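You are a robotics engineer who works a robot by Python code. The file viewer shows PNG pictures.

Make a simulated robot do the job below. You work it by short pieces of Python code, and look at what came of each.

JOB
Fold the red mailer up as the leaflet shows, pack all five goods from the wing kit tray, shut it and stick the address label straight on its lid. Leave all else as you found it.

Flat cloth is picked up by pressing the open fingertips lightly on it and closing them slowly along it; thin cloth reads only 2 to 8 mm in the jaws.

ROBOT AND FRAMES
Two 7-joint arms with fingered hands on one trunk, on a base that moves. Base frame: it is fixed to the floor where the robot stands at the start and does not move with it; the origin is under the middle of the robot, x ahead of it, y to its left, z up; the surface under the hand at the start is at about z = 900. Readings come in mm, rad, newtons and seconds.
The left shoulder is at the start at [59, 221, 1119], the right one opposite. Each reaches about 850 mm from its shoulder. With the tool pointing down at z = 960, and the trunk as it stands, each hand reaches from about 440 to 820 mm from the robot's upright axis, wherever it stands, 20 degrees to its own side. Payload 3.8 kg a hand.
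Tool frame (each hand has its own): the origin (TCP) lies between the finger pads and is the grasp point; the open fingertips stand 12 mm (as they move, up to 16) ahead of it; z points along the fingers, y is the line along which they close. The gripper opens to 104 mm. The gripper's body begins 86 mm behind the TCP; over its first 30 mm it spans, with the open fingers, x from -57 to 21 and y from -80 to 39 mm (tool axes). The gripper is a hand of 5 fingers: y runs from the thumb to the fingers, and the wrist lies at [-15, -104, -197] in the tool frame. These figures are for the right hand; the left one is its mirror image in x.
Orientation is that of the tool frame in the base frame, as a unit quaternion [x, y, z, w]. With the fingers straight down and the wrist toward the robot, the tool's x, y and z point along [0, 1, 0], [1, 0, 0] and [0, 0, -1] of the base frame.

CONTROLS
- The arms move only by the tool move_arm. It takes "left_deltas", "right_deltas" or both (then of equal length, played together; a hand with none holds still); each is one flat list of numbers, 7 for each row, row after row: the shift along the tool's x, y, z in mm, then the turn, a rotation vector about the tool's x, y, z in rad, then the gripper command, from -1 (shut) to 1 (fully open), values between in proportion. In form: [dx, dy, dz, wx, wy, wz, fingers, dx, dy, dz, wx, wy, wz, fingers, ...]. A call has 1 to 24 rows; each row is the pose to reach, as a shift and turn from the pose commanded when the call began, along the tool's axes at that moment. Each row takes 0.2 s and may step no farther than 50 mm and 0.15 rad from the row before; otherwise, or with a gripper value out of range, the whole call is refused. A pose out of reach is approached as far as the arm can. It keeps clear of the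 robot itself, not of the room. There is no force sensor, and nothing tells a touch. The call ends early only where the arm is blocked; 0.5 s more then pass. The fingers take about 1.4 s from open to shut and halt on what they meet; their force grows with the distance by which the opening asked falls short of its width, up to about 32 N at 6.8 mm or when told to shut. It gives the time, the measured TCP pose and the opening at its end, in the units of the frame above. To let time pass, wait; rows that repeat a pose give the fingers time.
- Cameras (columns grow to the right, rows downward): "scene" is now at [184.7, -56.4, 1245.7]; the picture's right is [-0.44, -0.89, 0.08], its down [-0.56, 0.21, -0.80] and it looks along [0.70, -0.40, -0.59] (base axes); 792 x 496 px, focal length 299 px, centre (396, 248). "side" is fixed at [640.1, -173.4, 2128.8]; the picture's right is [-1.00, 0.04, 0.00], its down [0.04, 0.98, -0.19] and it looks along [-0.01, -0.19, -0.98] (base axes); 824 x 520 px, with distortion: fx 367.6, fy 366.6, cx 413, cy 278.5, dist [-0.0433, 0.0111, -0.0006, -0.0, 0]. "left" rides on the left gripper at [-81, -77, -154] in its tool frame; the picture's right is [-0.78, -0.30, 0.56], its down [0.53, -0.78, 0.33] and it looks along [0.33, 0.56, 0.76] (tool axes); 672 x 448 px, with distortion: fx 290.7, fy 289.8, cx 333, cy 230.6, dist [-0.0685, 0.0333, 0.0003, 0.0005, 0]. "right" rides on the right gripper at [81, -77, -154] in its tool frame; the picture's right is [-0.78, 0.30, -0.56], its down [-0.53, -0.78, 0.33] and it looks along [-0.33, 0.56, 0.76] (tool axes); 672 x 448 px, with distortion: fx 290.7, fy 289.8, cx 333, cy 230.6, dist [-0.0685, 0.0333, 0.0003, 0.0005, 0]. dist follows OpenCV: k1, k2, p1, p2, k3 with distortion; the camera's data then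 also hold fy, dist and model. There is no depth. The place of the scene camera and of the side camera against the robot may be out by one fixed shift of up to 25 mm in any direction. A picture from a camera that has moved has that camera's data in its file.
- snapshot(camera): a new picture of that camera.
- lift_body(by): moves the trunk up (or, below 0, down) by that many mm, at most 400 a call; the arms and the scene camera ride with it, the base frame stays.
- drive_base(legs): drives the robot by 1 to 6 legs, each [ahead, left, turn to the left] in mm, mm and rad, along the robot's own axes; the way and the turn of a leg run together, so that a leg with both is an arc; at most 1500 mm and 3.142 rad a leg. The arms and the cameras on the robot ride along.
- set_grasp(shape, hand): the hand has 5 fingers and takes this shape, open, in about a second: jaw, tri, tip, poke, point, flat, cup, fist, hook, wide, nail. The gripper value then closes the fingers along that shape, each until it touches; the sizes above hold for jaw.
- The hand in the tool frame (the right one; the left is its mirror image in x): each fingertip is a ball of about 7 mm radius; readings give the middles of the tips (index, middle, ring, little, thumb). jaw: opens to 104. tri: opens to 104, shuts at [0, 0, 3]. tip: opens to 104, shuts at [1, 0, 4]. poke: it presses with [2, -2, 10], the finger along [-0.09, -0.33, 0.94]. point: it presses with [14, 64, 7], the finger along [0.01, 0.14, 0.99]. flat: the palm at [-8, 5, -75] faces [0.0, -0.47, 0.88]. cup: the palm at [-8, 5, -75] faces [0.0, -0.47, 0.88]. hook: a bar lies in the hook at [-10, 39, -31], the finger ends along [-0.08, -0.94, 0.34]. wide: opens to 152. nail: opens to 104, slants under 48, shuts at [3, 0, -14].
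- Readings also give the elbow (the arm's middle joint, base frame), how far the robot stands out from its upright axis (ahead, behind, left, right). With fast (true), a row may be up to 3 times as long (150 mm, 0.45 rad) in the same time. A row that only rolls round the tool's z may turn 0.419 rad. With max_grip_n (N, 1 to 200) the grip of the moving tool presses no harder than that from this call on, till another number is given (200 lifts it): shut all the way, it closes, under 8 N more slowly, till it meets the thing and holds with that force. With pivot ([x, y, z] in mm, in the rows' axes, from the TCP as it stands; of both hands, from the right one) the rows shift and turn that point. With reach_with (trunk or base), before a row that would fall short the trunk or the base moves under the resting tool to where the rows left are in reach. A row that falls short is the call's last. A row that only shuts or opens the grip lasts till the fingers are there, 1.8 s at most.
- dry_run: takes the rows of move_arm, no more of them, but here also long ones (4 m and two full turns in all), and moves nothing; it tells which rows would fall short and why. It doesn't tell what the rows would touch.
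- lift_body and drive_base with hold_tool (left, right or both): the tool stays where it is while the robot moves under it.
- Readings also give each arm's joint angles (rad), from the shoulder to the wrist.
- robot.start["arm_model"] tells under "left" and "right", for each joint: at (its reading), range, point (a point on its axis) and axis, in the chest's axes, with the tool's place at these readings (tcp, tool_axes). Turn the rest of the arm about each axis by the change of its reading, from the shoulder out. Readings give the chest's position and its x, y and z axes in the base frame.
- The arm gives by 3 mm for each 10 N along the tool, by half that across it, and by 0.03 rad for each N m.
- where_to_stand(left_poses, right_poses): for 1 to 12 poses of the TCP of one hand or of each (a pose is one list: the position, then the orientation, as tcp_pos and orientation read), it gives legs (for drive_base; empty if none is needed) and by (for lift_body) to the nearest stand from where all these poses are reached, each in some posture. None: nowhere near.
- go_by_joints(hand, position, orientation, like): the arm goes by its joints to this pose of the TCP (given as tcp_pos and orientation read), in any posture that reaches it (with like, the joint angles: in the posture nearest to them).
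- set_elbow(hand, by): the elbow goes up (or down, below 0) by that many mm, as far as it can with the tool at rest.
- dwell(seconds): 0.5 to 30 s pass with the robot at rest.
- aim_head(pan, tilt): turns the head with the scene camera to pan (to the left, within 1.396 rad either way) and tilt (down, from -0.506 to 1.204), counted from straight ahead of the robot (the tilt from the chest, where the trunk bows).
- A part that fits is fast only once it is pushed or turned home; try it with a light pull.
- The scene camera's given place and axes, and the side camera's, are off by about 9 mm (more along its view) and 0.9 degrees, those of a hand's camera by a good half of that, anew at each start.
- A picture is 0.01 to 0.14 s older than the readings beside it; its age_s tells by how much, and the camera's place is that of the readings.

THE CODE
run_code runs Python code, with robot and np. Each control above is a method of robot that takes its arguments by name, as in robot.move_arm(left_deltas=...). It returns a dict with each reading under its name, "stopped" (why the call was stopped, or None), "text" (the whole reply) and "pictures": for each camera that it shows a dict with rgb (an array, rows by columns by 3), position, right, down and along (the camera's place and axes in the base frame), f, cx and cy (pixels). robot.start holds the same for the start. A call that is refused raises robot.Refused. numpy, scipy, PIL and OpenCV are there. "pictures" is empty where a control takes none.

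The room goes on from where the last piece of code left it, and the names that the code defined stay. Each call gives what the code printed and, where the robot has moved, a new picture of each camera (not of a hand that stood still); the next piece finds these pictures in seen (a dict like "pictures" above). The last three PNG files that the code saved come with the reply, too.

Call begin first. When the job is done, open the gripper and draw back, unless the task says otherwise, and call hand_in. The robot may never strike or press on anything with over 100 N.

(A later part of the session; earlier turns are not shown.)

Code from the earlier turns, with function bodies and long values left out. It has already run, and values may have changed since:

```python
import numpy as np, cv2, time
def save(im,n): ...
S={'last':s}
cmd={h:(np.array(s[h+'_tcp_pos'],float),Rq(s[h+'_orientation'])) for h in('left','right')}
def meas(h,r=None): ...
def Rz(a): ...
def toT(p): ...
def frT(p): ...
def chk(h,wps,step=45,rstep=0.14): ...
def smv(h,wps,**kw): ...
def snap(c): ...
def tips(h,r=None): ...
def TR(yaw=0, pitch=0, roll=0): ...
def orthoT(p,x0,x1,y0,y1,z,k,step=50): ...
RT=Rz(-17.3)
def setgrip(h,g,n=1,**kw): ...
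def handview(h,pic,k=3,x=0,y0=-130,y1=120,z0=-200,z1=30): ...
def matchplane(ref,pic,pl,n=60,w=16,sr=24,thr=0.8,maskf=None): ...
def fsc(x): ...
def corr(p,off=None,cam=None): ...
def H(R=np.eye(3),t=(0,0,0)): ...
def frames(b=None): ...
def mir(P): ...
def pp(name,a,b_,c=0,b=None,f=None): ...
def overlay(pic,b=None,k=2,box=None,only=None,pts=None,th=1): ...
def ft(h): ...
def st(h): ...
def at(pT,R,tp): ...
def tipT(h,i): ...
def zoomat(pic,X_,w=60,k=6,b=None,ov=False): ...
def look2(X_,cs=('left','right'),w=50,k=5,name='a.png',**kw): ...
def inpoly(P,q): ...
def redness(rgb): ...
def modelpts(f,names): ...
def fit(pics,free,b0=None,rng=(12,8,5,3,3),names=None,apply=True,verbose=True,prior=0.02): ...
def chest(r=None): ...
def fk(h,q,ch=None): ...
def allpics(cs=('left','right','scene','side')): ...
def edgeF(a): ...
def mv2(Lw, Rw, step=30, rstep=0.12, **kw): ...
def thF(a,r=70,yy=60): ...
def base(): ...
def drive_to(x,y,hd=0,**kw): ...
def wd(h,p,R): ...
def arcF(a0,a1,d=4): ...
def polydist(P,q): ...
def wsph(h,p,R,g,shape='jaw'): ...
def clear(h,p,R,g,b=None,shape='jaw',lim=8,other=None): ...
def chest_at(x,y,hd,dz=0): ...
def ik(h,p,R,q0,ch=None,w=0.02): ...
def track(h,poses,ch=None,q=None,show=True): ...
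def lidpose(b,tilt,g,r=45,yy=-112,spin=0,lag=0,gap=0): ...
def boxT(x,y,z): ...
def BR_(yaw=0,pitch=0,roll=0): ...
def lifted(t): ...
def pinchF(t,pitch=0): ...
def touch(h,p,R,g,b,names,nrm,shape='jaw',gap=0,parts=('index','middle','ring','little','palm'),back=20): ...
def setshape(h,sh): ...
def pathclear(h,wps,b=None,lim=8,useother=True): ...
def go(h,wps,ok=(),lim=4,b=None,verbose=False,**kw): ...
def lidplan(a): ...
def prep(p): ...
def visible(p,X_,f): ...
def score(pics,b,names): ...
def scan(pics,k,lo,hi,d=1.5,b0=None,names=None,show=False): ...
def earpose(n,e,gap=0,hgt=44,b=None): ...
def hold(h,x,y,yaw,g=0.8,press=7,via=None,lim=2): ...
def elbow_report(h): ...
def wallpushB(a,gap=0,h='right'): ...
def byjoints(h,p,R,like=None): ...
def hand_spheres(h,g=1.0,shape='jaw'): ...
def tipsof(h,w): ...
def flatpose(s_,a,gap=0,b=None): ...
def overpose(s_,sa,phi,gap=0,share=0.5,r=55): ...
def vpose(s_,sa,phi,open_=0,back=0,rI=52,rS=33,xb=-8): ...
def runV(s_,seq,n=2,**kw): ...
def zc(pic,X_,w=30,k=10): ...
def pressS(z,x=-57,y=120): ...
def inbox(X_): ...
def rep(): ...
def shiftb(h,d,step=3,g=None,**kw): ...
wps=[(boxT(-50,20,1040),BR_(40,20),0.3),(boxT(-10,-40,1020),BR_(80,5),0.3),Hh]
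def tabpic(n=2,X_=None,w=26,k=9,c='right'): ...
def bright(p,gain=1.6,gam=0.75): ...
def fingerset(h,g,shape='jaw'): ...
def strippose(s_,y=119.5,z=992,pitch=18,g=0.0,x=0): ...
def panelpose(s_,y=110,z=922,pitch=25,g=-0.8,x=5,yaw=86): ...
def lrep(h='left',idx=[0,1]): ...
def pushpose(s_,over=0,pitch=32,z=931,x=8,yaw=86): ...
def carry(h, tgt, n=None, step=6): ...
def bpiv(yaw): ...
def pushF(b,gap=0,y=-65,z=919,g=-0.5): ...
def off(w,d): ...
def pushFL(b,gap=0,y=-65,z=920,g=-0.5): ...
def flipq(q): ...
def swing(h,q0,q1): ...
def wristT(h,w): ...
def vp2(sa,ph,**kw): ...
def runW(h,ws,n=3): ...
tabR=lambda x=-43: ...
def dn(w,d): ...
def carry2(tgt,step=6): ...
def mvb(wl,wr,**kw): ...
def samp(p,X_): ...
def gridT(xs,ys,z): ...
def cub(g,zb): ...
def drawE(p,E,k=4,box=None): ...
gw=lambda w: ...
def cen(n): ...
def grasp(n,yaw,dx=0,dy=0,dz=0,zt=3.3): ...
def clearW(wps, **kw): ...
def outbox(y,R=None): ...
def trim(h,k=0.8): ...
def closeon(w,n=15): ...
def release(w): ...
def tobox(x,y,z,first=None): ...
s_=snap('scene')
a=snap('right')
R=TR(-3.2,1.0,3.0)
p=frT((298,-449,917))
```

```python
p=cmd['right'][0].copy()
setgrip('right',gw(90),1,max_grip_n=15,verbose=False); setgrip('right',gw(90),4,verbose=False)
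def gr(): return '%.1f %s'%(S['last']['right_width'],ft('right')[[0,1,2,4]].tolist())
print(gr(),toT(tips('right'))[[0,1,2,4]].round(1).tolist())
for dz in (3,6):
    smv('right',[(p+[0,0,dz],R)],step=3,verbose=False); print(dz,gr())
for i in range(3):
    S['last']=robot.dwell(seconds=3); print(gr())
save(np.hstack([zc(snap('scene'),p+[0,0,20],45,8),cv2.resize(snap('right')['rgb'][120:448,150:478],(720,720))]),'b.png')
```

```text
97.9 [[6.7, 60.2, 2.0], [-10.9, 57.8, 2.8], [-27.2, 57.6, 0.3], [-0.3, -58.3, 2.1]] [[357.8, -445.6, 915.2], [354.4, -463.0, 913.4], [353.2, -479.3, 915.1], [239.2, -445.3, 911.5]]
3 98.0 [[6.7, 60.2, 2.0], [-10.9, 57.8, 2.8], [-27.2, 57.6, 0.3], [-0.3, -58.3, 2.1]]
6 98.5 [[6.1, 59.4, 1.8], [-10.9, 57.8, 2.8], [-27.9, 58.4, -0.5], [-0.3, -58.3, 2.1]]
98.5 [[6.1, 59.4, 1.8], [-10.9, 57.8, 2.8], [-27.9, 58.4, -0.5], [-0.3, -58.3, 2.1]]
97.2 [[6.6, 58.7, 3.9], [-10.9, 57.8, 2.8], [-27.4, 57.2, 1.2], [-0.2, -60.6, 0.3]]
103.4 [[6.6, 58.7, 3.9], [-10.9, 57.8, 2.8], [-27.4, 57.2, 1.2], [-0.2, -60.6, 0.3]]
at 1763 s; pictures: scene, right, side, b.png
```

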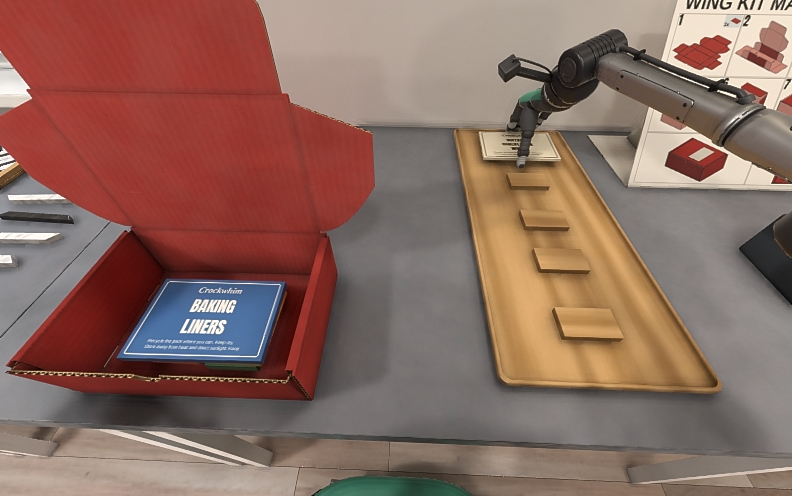

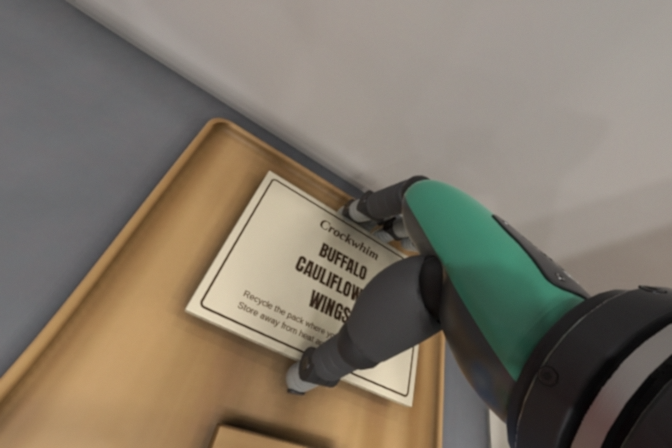

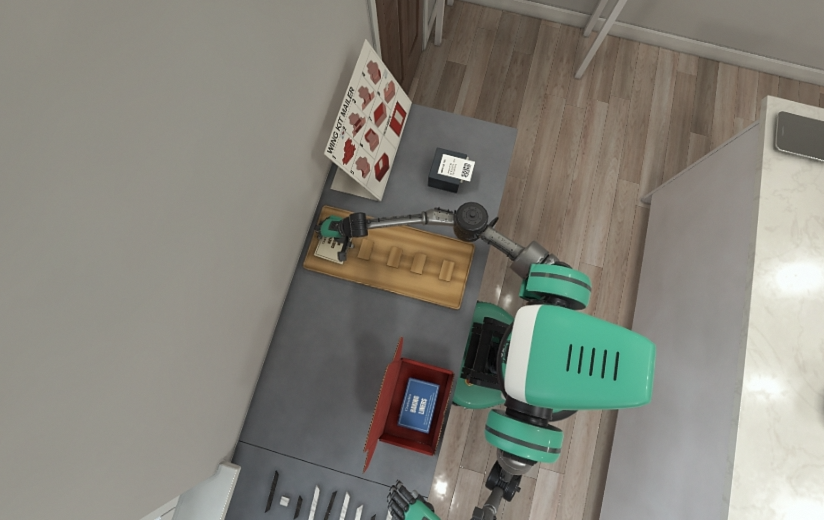

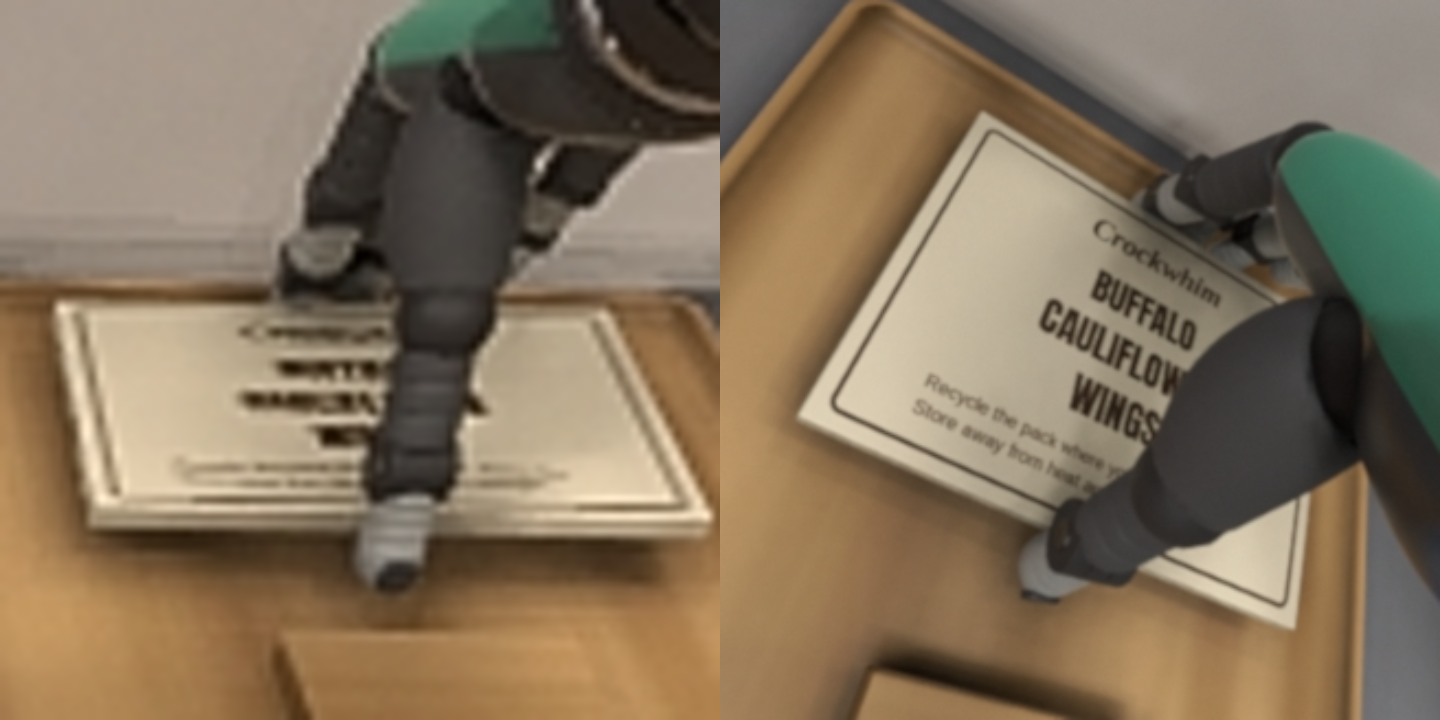

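```python
ref=snap('right')['rgb'].astype(np.float32).mean(2)
def creep(box=(245,225,305,300)):
    g=snap('right')['rgb'].astype(np.float32).mean(2); x0,y0,x1,y1=box
    r=cv2.matchTemplate(g[y0-15:y1+15,x0-15:x1+15],ref[y0:y1,x0:x1],cv2.TM_CCOEFF_NORMED); r=cv2.resize(r,None,fx=8,fy=8,interpolation=cv2.INTER_CUBIC)
    j,i=np.unravel_index(np.argmax(r),r.shape); return ((i+0.5)/8-0.5-15,(j+0.5)/8-0.5-15,float(r.max().round(2)))
for dz in (10,16,24):
    smv('right',[(p+[0,0,dz],R)],step=3,verbose=False); print(dz,gr(),creep())
for i in range(3):
    S['last']=robot.dwell(seconds=4); print(gr(),creep())
```

```text
10 102.8 [[6.6, 58.7, 3.9], [-10.9, 57.8, 2.8], [-27.4, 57.2, 1.2], [-0.2, -60.6, 0.3]] (np.float64(-0.4375), np.float64(0.5625), 1.0)
16 98.3 [[5.4, 59.3, 2.6], [-10.9, 57.8, 2.8], [-28.4, 58.5, 0.8], [1.1, -57.9, 1.5]] (np.float64(0.5625), np.float64(-2.1875), 1.0)
24 97.4 [[6.0, 57.7, 3.4], [-10.9, 57.8, 2.8], [-27.9, 56.4, 1.3], [-0.4, -59.4, 0.8]] (np.float64(0.6875), np.float64(-1.5625), 1.0)
97.9 [[6.0, 57.7, 3.4], [-10.9, 57.8, 2.8], [-26.5, 57.3, 1.1], [-0.3, -60.0, 1.2]] (np.float64(0.5625), np.float64(-0.8125), 1.0)
97.2 [[6.0, 57.7, 3.4], [-10.9, 57.8, 2.8], [-27.6, 56.6, -0.1], [-0.3, -58.9, 0.7]] (np.float64(0.8125), np.float64(-0.8125), 1.0)
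98.8 [[6.0, 57.7, 3.4], [-10.7, 57.9, 4.0], [-28.6, 57.0, 1.1], [0.1, -60.6, 1.4]] (np.float64(0.4375), np.float64(-0.6875), 1.0)
at 1777 s; pictures: scene, right, side
```

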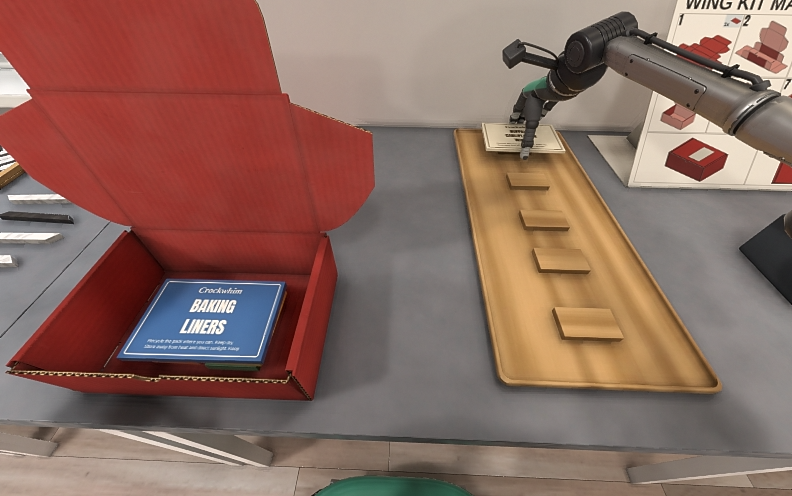

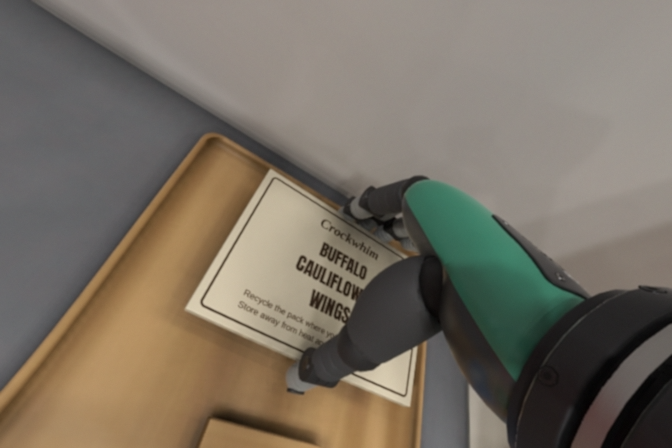

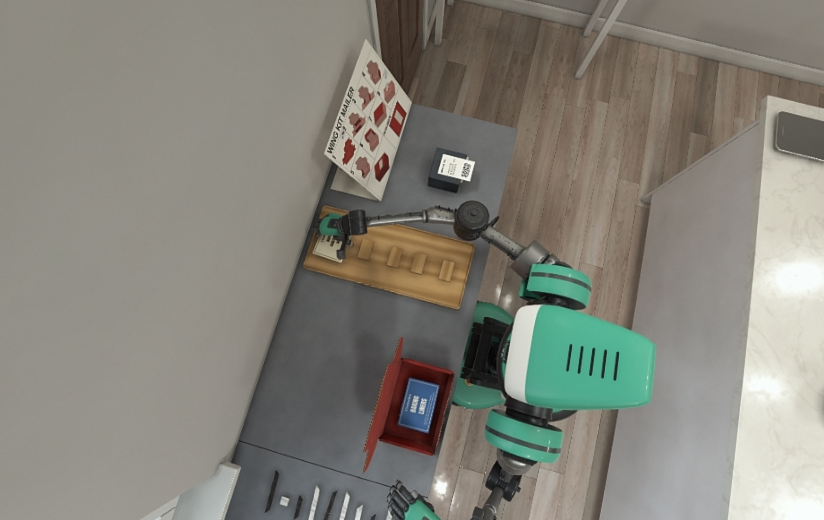

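```python
Rc=R
smv('right',[(p+[0,0,40],Rc),(frT((0,-440,960)),TR(0,1,3))],step=22,verbose=False); print(gr(),creep())
drive_to(-540,-160,0); print(gr(),creep())
assert S['last']['right_width']>95.5
Rb=BR_(0,1,3)
s_=snap('scene'); save(orthoT(s_,-210,-30,-100,100,937.5,4,step=20),'a.png')
wps=[(cmd['right'][0]+[0,0,70],Rb),(frT((-135,-260,1035)),Rb),(boxT(-12,-60,1035),Rb),(boxT(-6,4,1025),Rb),(boxT(-4,4,956),Rb)]
print(clearW(wps)); smv('right',wps,step=24,verbose=False); print(trim('right')); print(gr(),creep()); print(lrep('right',[0,1,2,4]))
```

```text
97.7 [[6.0, 57.7, 3.4], [-10.7, 58.4, 2.2], [-27.2, 57.2, 0.7], [0.1, -60.6, 1.4]] (np.float64(0.1875), np.float64(-0.6875), 0.949999988079071)
base [-544.4 -158.1   -0.1] None
91.1 [[6.1, 51.3, 4.4], [-11.0, 51.8, 4.7], [-27.4, 51.7, 0.1], [-0.6, -53.1, 3.3]] (np.float64(-6.6875), np.float64(-6.4375), 0.15000000596046448)
Traceback (most recent call last):
  File "code164", line 4, in <module>
    assert S['last']['right_width']>95.5
           ^^^^^^^^^^^^^^^^^^^^^^^^^^^^^
AssertionError
at 1783 s; pictures: scene, right, left, side
```

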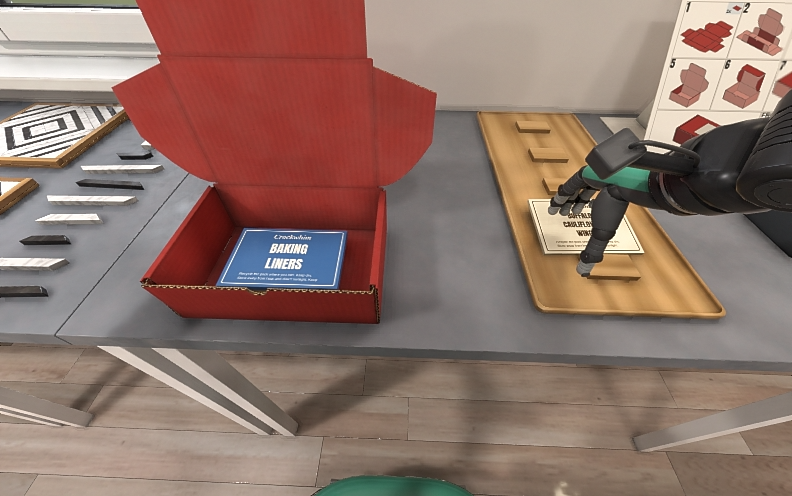

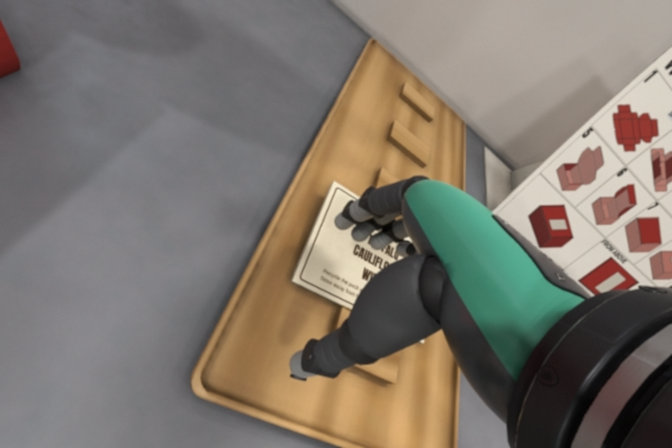

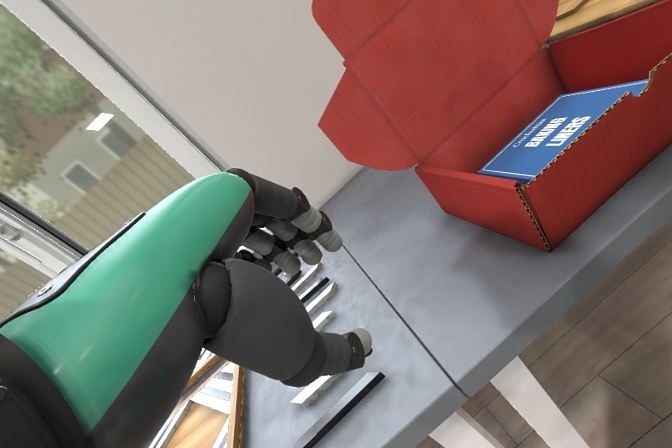

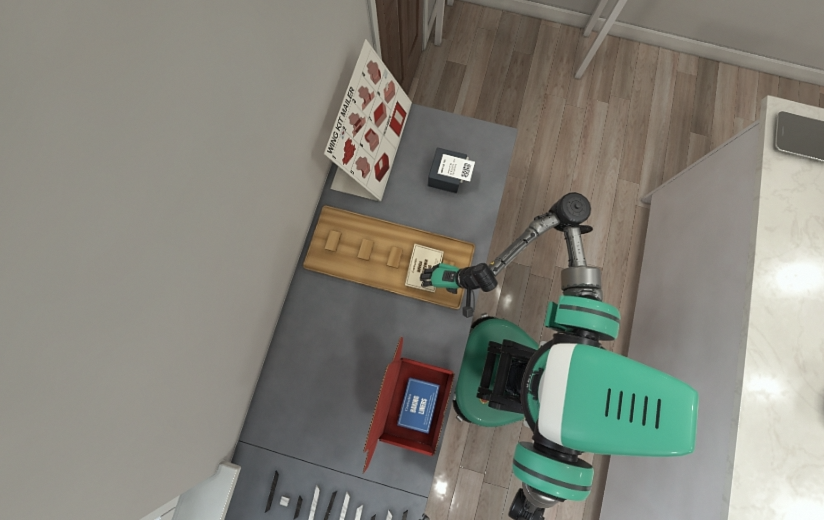

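```python
R=TR(0,0)
smv('right',[(frT((-60,-420,1000)),R,gw(118)),(frT((-30,-490,1000)),R,gw(118))],verbose=False)
a=snap('right'); s_=snap('scene'); save(np.hstack([orthoT(q,-140,70,-540,-320,920.5,3.5,step=20) for q in (a,s_)]),'a.png')
save(zc(s_,frT((-25,-425,920)),80,6),'b.png')
```

```text
at 1785 s; pictures: scene, right, side, a.png, b.png
```

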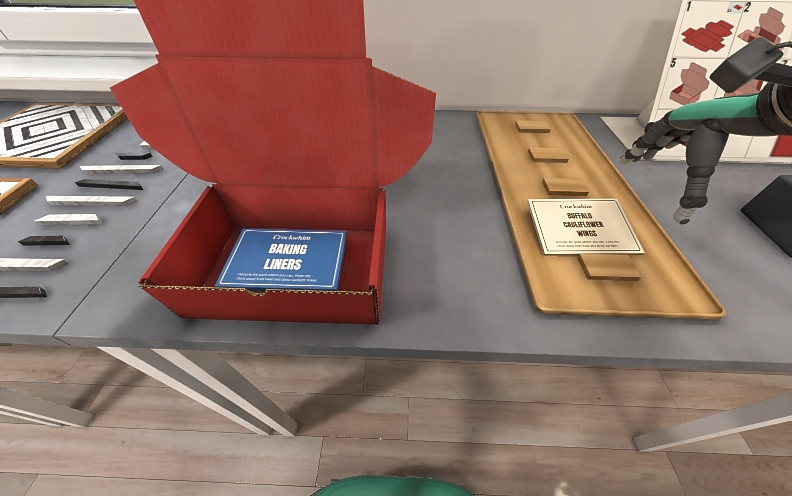

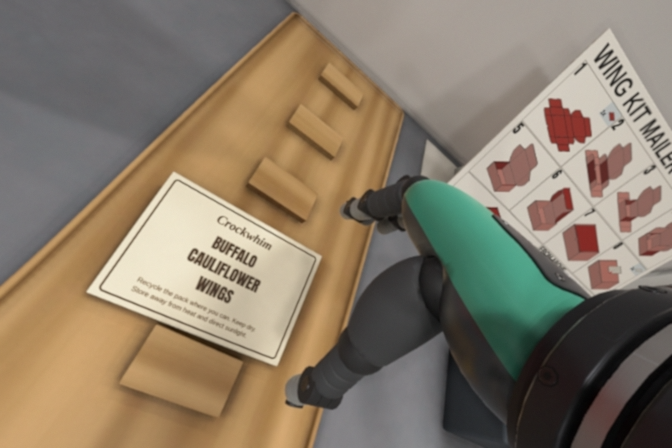

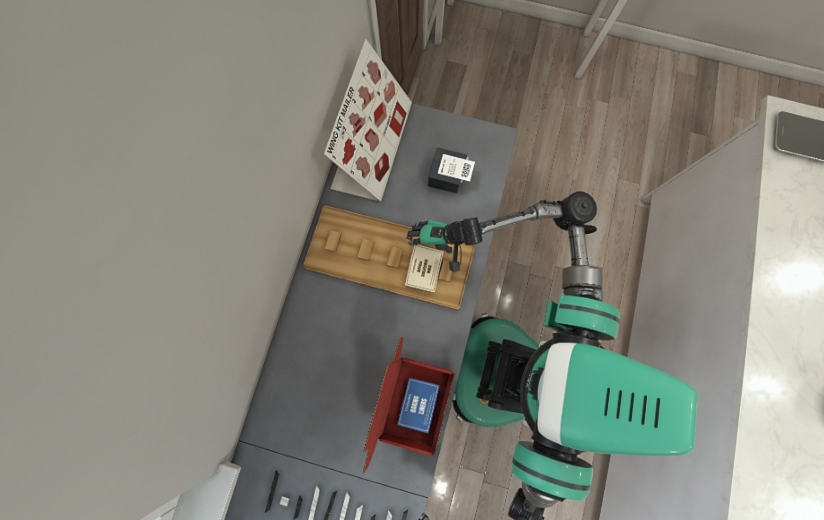

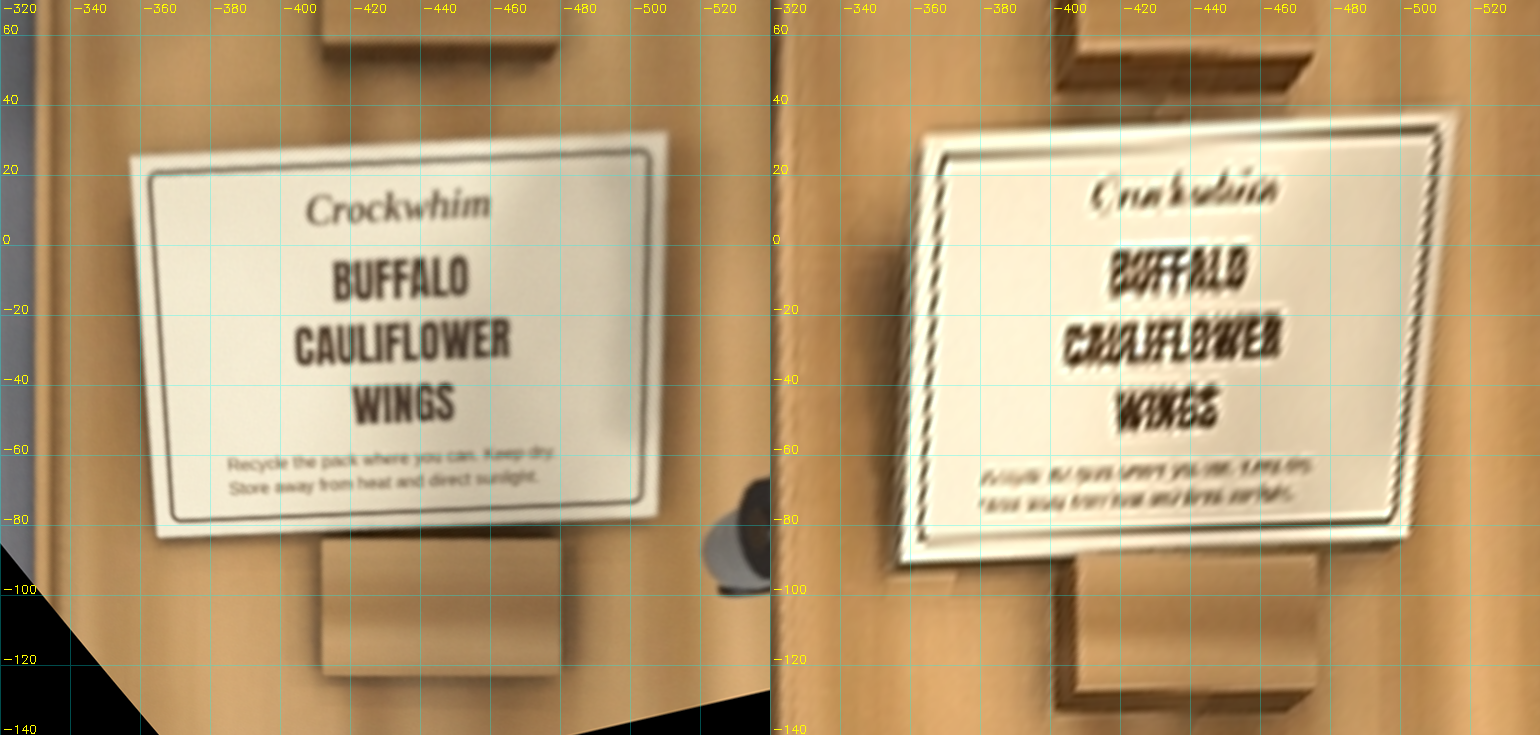

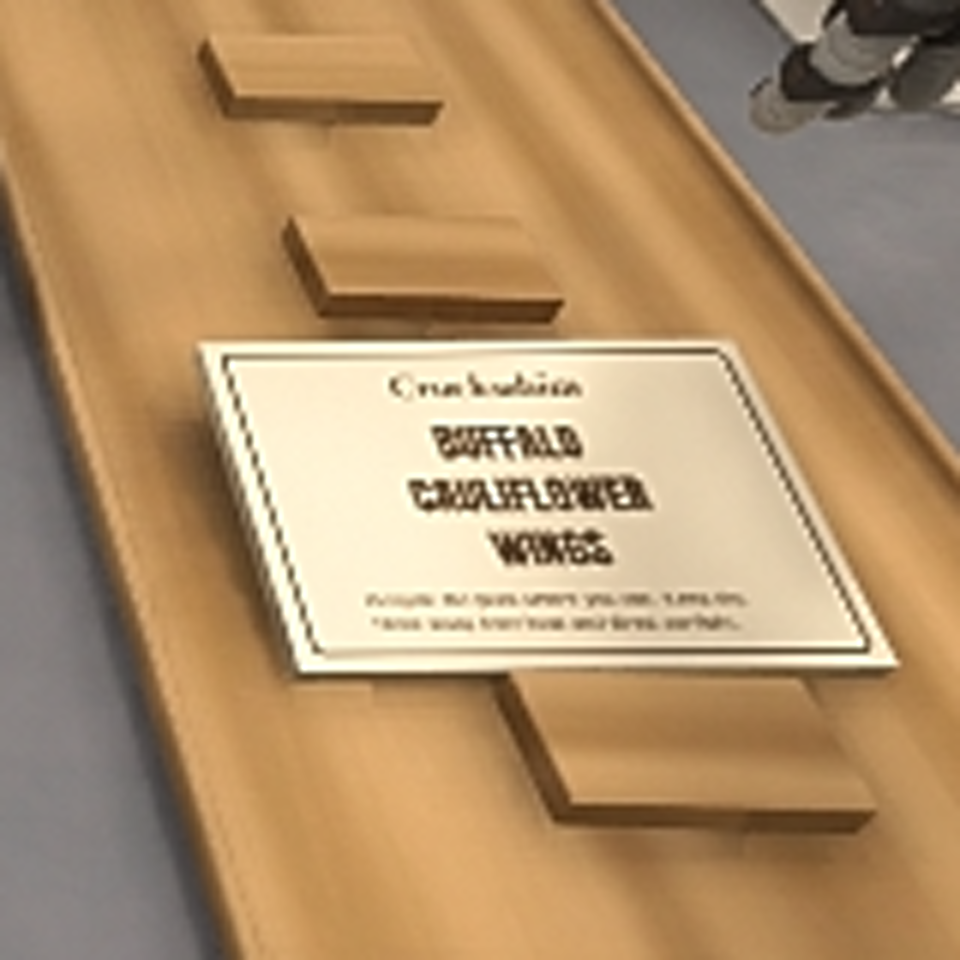

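```python
R=TR(2.5,0)
smv('right',[(frT((-6,-430,965)),R,gw(20)),(frT((-6,-430,945)),R,gw(20))],step=15,verbose=False,max_grip_n=200); print(trim('right'),toT(tips('right'))[[0,1,2,4]].round(1).tolist())
for z in (937,933,931,929.5):
    smv('right',[(frT((-6,-430,z)),R)],step=3,verbose=False); print(z,(RT.T@(meas('right')[0]-cmd['right'][0])).round(1),toT(tips('right'))[[0,1,4],2].round(1))
smv('right',[(frT((16,-438,929.5)),R)],step=4,verbose=False); print((RT.T@(meas('right')[0]-cmd['right'][0])).round(1))
smv('right',[(frT((16,-438,945)),R),(frT((-10,-490,1000)),R,gw(114))],step=10,verbose=False)
a=snap('right'); s_=snap('scene'); save(np.hstack([orthoT(q,-140,70,-540,-320,920.5,3.5,step=20) for q in (a,s_)]),'a.png')
```

```text
[ 1.2  2.2 -0.3] [[11.1, -423.1, 943.6], [12.3, -440.6, 942.7], [13.9, -455.9, 947.8], [-21.7, -430.8, 944.8]]
937 [ 0.2 -0.2  0. ] [933.1 932.1 934.5]
933 [ 0.7 -0.9  1.3] [930.4 929.5 931.8]
931 [ 1.3 -0.9  2.8] [930.  929.  931.2]
929.5 [ 2.  -1.   4.2] [929.1 928.9 931.1]
[0.4 0.5 3.3]
at 1795 s; pictures: scene, right, side, a.png
```

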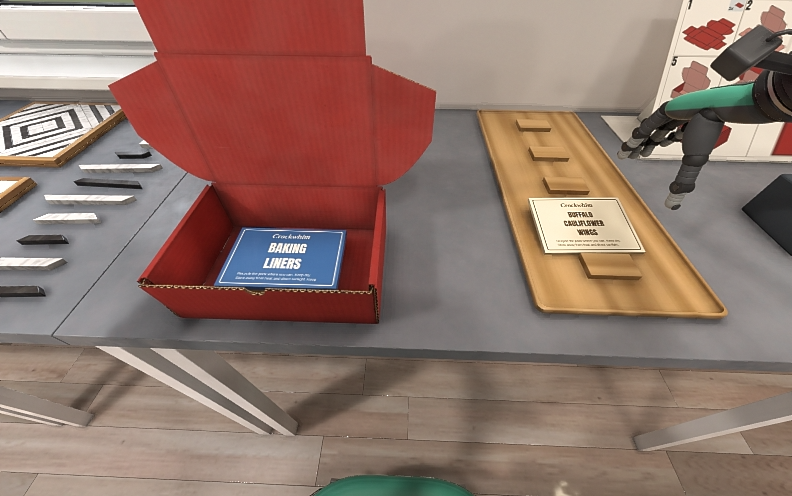

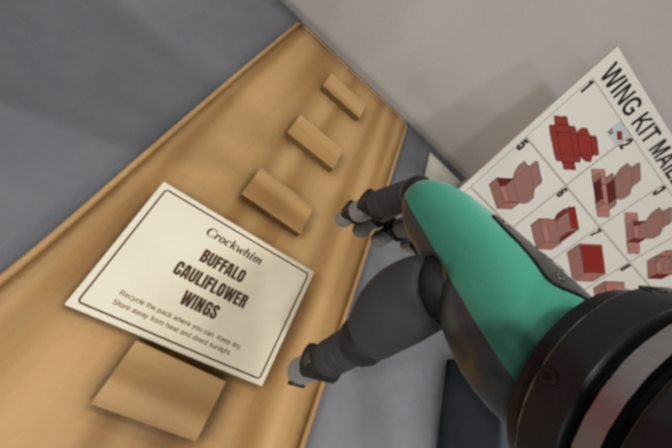

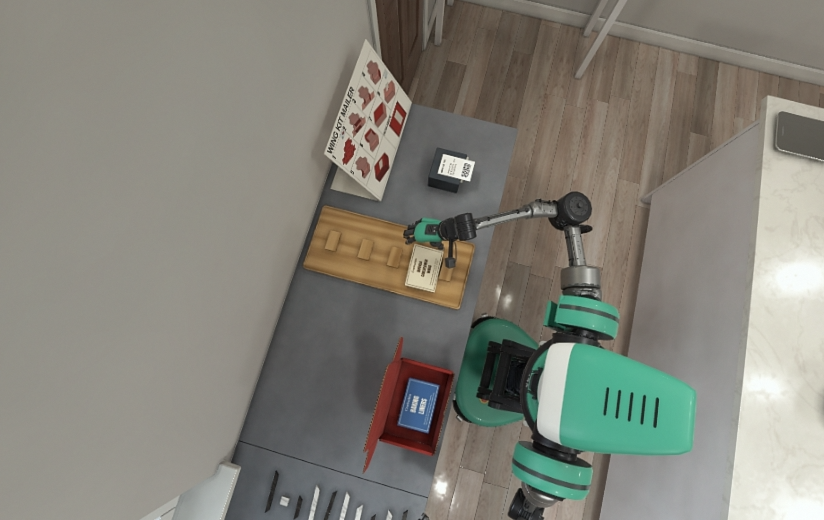

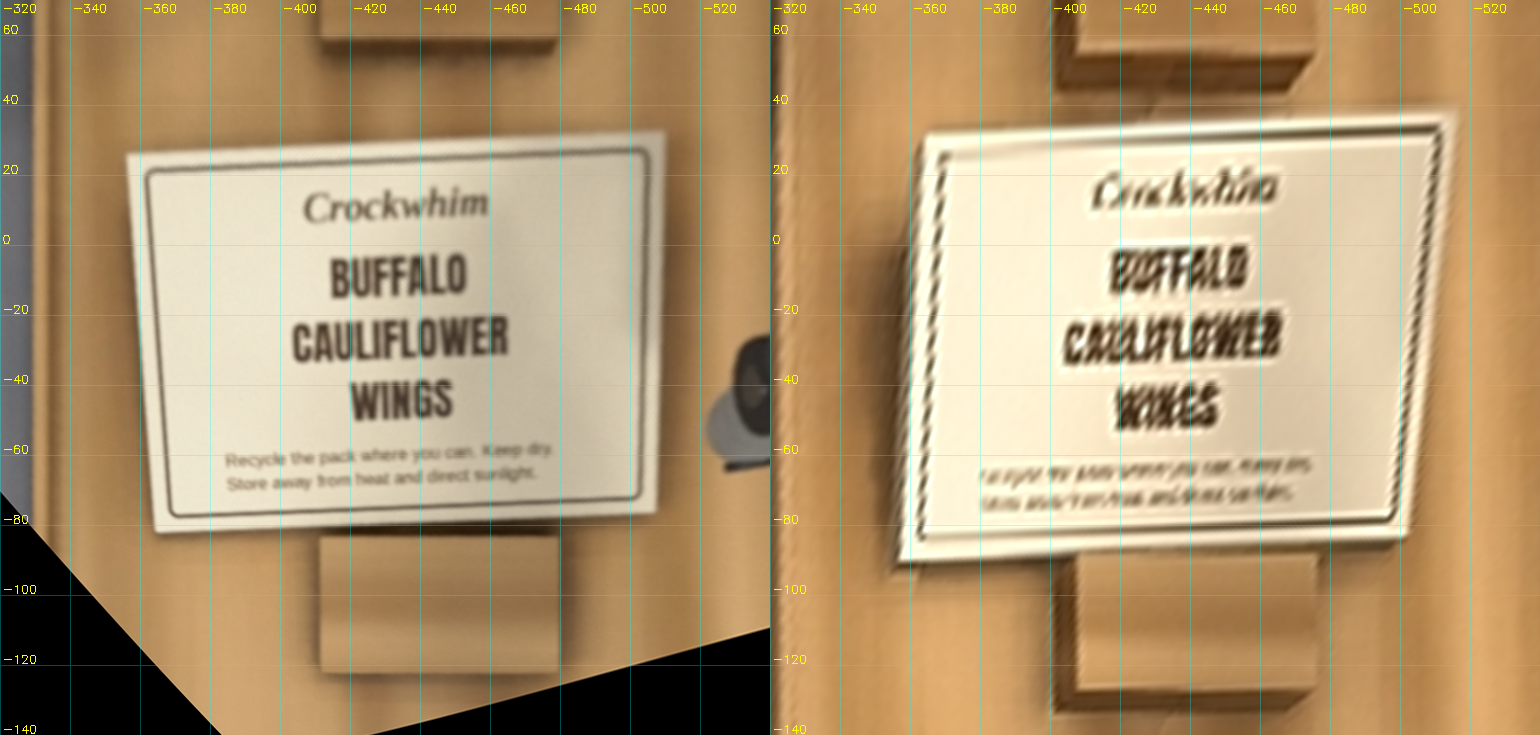

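```python
setshape('right','jaw')
CY=2.2; PIV=np.array([-78.5,-433,906.0])
def cardF(th,piv=None,cy=None):
    Rr=Rz(CY if cy is None else cy); u=Rr@np.array([np.cos(np.radians(th)),0,np.sin(np.radians(th))]); v=Rr@np.array([0,1.,0]); n=np.cross(u,v)
    return (PIV if piv is None else piv),u,v,n      # n = top-face normal
def dbox(C,o,ax,lo,hi):
    l=(C-o)@np.array(ax).T; return np.linalg.norm(np.maximum(0,np.maximum(np.array(lo)-l,l-np.array(hi))),axis=1)
def cclear(w,th,lim=5):
    C,r,nm=wsph('right',*w,'jaw'); C=toT(C); o,u,v,n=cardF(th); out={}
    for k,d in dict(card=dbox(C,o,[u,v,n],[0,-75,0],[105.5,75,4.8]),r3=dbox(C,np.zeros(3),np.eye(3),[59.8,-482,900],[102.5,-413,915.7]),r2=dbox(C,np.zeros(3),np.eye(3),[-27,-482,900],[16,-413,915.7]),r1=dbox(C,np.zeros(3),np.eye(3),[-124,-482,900],[-83,-413,915.7]),floor=C[:,2]-906).items():
        d=d-r; i=np.argmin(d)
        if d[i]<lim: out[k]=(str(nm[i]),round(float(d[i]),1))
    return out
YY=lambda g: np.interp(g,[-1,-0.9,-0.3,0.3,1],[7,9.5,25.5,41,59])
def tipat(pT,pitch,g,yaw=CY):
    R=TR(yaw,pitch); return (frT(pT)-R@np.array([-2.5,YY(g),4]),R,g)
def flip(th,s=95,pitch=-28,g=0.0,gap=7.3):
    o,u,v,n=cardF(th); return tipat(o+u*s-n*gap,pitch,g)
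ins=[tipat((36,-433,960),-28,0),tipat((36,-433,930),-28,0),tipat((35.5,-433,914.8),-28,0),tipat((28,-433,914.3),-28,0),tipat((19,-433,914.3),-28,0)]
for w in ins: print(toT(w[0]).round(1),cclear(w,9.4),round(wd('right',*w[:2])))
for th,s in ((12,98),(20,97),(30,96),(40,95),(50,94),(62,92)): w=flip(th,s); print(th,toT(w[0]).round(1),cclear(w,th),round(wd('right',*w[:2])))
print(chk('right',ins+[flip(40),flip(62)])); r_=track('right',[w[:2] for w in ins[::2]+[flip(40),flip(62)]])
```

```text
[   8.4 -431.6  979.1] {} 505
[   8.4 -431.6  949.1] {'card': ('middle2', 4.3)} 502
[   7.9 -431.6  933.9] {'r3': ('middle1', 2.0), 'floor': ('index2', 1.8)} 500
[   0.4 -431.6  933.4] {'card': ('ring2', -0.1), 'r2': ('index2', 4.7), 'floor': ('index2', 1.3)} 493
[  -8.6 -431.6  933.4] {'card': ('little1', -5.3), 'r2': ('index2', -4.3), 'floor': ('index2', 1.3)} 484
12 [  -8.8 -427.8  938.4] {'card': ('little1', -4.2), 'r2': ('index2', -2.7)} 483
20 [ -12.5 -428.   951.5] {'card': ('little1', -3.6)} 481
30 [ -19.3 -428.2  966.8] {'card': ('little1', -2.9)} 476
40 [ -28.6 -428.6  980.6] {'card': ('little1', -2.5)} 468
50 [ -40.1 -429.   992.5] {'card': ('little1', -1.3)} 459
62 [ -56.5 -429.7 1002.9] {'card': ('middle2', 0.3)} 446
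(True, 'every row is in reach\nright fingertips at the last pose, as now bent (base frame): [[618.0, -447.0, 976.0], [614.0, -463.0, 974.0], [612.0, -480.0, 978.0], [614.0, -496.0, 996.0], [516.0, -425.0, 1033.0]]')
[ 1.74  0.89 -1.39  1.44  1.48 -1.63  0.5 ] 0.0 elbow [-281. -589. 1140.] wrist [   9. -447. 1202.]
[ 1.67  0.91 -1.42  1.47  1.45 -1.54  0.51] 0.0 elbow [-284. -593. 1125.] wrist [   9. -447. 1157.]
[ 1.67  0.96 -1.42  1.56  1.45 -1.54  0.55] 0.0 elbow [-296. -603. 1124.] wrist [  -8. -447. 1157.]
[ 1.74  1.   -1.38  1.63  1.5  -1.64  0.58] 0.0 elbow [-304. -610. 1139.] wrist [ -28. -444. 1204.]
[ 1.77  1.06 -1.35  1.73  1.54 -1.7   0.62] 0.0 elbow [-319. -621. 1145.] wrist [ -54. -445. 1229.]
at 1796 s; pictures: scene, side
```

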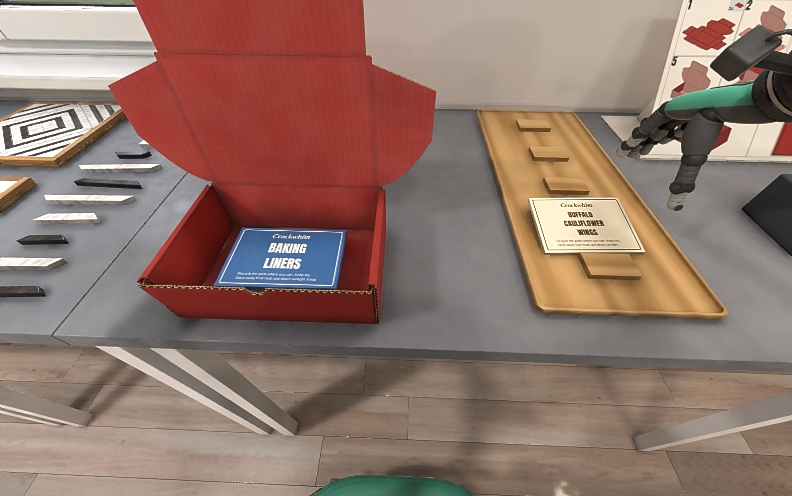

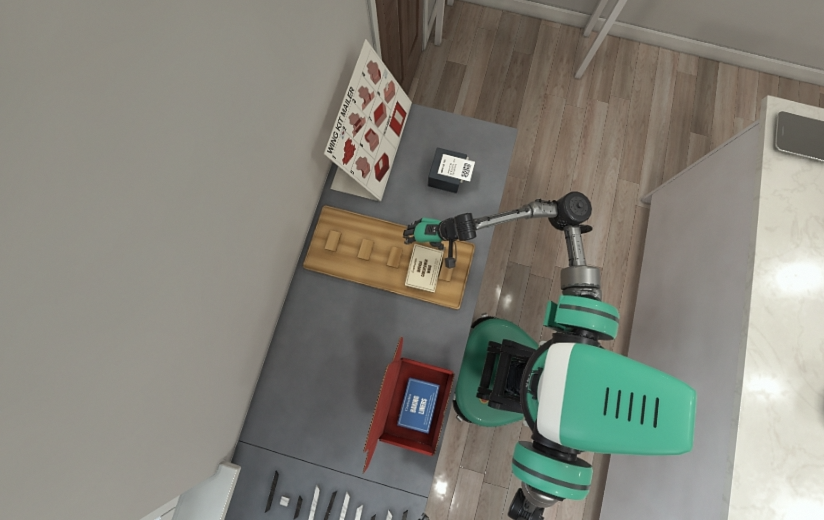

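```python
setshape('right','tri'); setgrip('right',0,3,verbose=False); print(ft('right').tolist()); print(fingerset('right',0,'tri'))
def cclear(w,th,lim=5):
    C,r,nm=wsph('right',*w,'tri'); C=toT(C); o,u,v,n=cardF(th); out={}
    for k,d in dict(card=dbox(C,o,[u,v,n],[0,-75,0],[105.5,75,4.8]),r3=dbox(C,np.zeros(3),np.eye(3),[59.8,-482,900],[102.5,-413,915.7]),r2=dbox(C,np.zeros(3),np.eye(3),[-27,-482,900],[16,-413,915.7]),r1=dbox(C,np.zeros(3),np.eye(3),[-124,-482,900],[-83,-413,915.7]),floor=C[:,2]-906).items():
        d=d-r; i=np.argmin(d)
        if d[i]<lim: out[k]=(str(nm[i]),round(float(d[i]),1))
    return out
ins=[tipat((36.5,-433,960),-28,0),tipat((36.5,-433,930),-28,0),tipat((36,-433,915),-28,0),tipat((30,-433,914.6),-28,0),tipat((24.5,-433,915),-28,0)]
for w in ins: print(toT(w[0]).round(1),cclear(w,9.4))
FS=((12.5,100.5),(15,97),(20,95),(30,94),(40,93),(50,92),(62,90))
for th,s in FS: w=flip(th,s); print(th,toT(w[0]).round(1),cclear(w,th))
```

```text
[[8.4, 33.7, 4.1], [-9.3, 32.7, 3.7], [-25.5, -7.2, -54.5], [-36.0, -7.8, -62.4], [-0.7, -33.0, 3.0]]
{'index0': ([8.0, 47.5, -28.5], 8.5), 'index1': ([6.0, 43.0, -2.7], 7.5), 'index2': ([6.0, 33.2, 4.0], 7.0), 'thumb0': ([2.0, -30.0, -75.0], 16.0), 'thumb1': ([1.0, -47.5, -51.0], 10.5), 'thumb2': ([0.0, -44.0, -13.5], 8.5), 'thumb3': ([0.0, -34.2, 3.0], 8.0), 'middle0': ([-10.0, 55.0, -38.5], 8.5), 'middle1': ([-11.0, 44.5, -8.5], 7.5), 'middle2': ([-11.0, 33.2, 4.0], 7.0), 'ring0': ([-26.0, 26.0, -40.0], 8.5), 'ring1': ([-25.0, 0.0, -40.0], 7.5), 'ring2': ([-25.0, -8.0, -55.0], 7.0), 'little0': ([-40.0, 14.0, -50.0], 8.0), 'little1': ([-36.0, -8.0, -61.0], 7.0), 'palm': ([-32.4, -42.0, -120.0], 17.0), 'flange': ([-15.0, -80.0, -168.0], 32.0), 'wrist': ([7.0, -104.0, -197.0], 36.0), 'stalk': ([65.0, -82.0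, -164.0], 9.0), 'cam': ([87.0, -87.0, -168.0], 27.0)}
[   8.9 -431.6  979.1] {}
[   8.9 -431.6  949.1] {'card': ('middle2', 4.8)}
[   8.4 -431.6  934.1] {'r3': ('middle1', 1.7), 'floor': ('index2', 2.0)}
[   2.4 -431.6  933.7] {'card': ('index2', 2.7), 'floor': ('index2', 1.6)}
[  -3.1 -431.6  934.1] {'card': ('index2', 0.9), 'r2': ('index2', 1.2), 'floor': ('index2', 2.0)}
12.5 [  -6.4 -427.7  939.8] {'card': ('middle2', -0.2), 'r2': ('index2', -0.1)}
15 [ -10.5 -427.9  943.2] {'card': ('middle2', -0.7), 'r2': ('index2', 1.4)}
20 [ -14.4 -428.   950.8] {'card': ('middle2', 0.0)}
30 [ -21.1 -428.3  965.8] {'card': ('index2', 0.3)}
40 [ -30.2 -428.6  979.3] {'card': ('middle2', 0.3)}
50 [ -41.4 -429.1  990.9] {'card': ('index2', 0.3)}
62 [ -57.4 -429.7 1001.2] {'card': ('index2', 0.3)}
at 1798 s; pictures: scene, right, side
```

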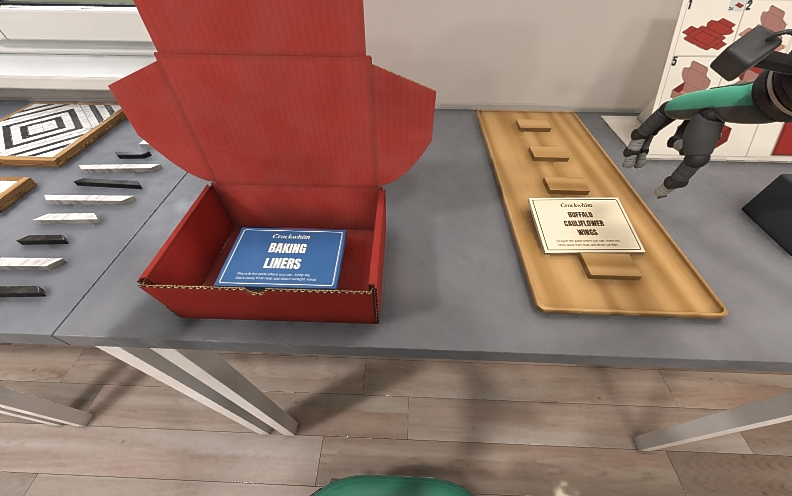

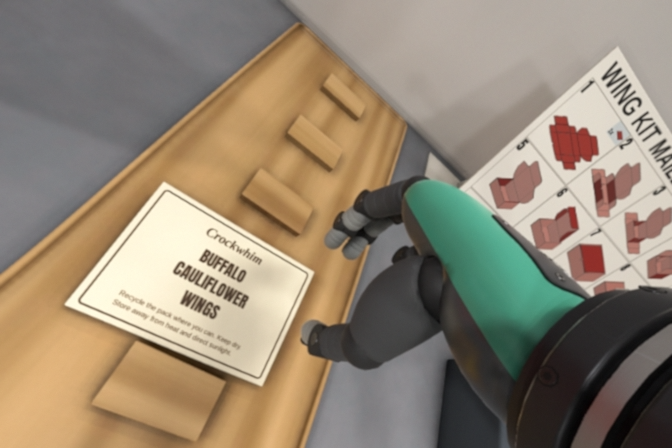

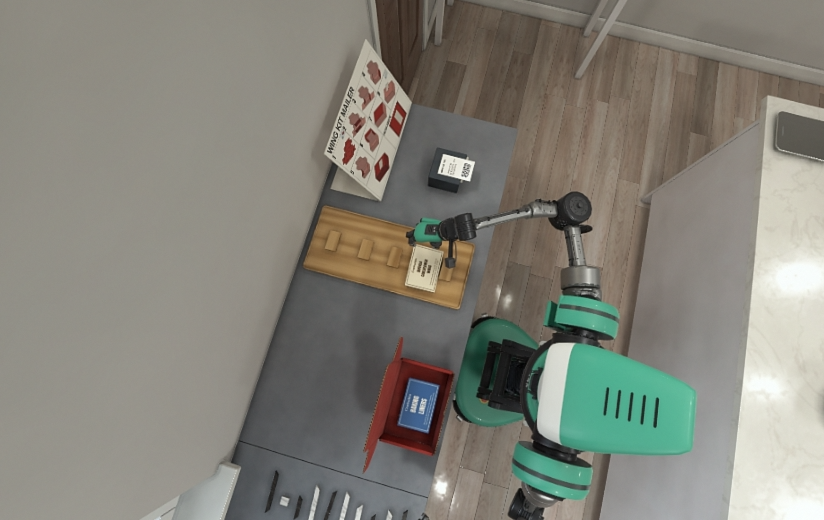

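```python
smv('right',[tipat((30,-440,1000),-28,0),ins[0],tipat((36.5,-433,940),-28,0)],step=15,verbose=False); print(trim('right'),toT(tips('right'))[[0,1,4]].round(1).tolist())
smv('right',ins[1:3],step=5,verbose=False); print(toT(tips('right'))[[0,1]].round(1).tolist())
smv('right',ins[3:],step=3,verbose=False); print(toT(tips('right'))[[0,1]].round(1).tolist())
smv('right',[flip(*a) for a in FS[:4]],step=4,verbose=False); print(toT(tips('right'))[[0,1]].round(1).tolist())
def cardE(th,**kw):
    o,u,v,n=cardF(th,**kw); c=[o+n*4.8+u*a+v*b for a,b in((0,-74.5),(105.5,-74.5),(105.5,74.5),(0,74.5))]; return [(c[i],c[(i+1)%4]) for i in range(4)]
save(np.hstack([drawE(snap('scene'),cardE(30),4,(500,130,700,300)),drawE(snap('right'),cardE(30),2,(100,108,500,448))]),'a.png')
```

```text
[ 1.3 -0.7  0.3] [[36.8, -423.0, 939.3], [36.7, -440.7, 940.1], [-21.3, -434.2, 971.5]]
[[35.7, -422.2, 914.1], [35.6, -439.9, 914.8]]
[[25.1, -421.8, 913.4], [25.0, -439.5, 914.2]]
[[7.7, -419.1, 945.9], [7.6, -436.9, 946.6]]
at 1807 s; pictures: scene, right, side, a.png
```

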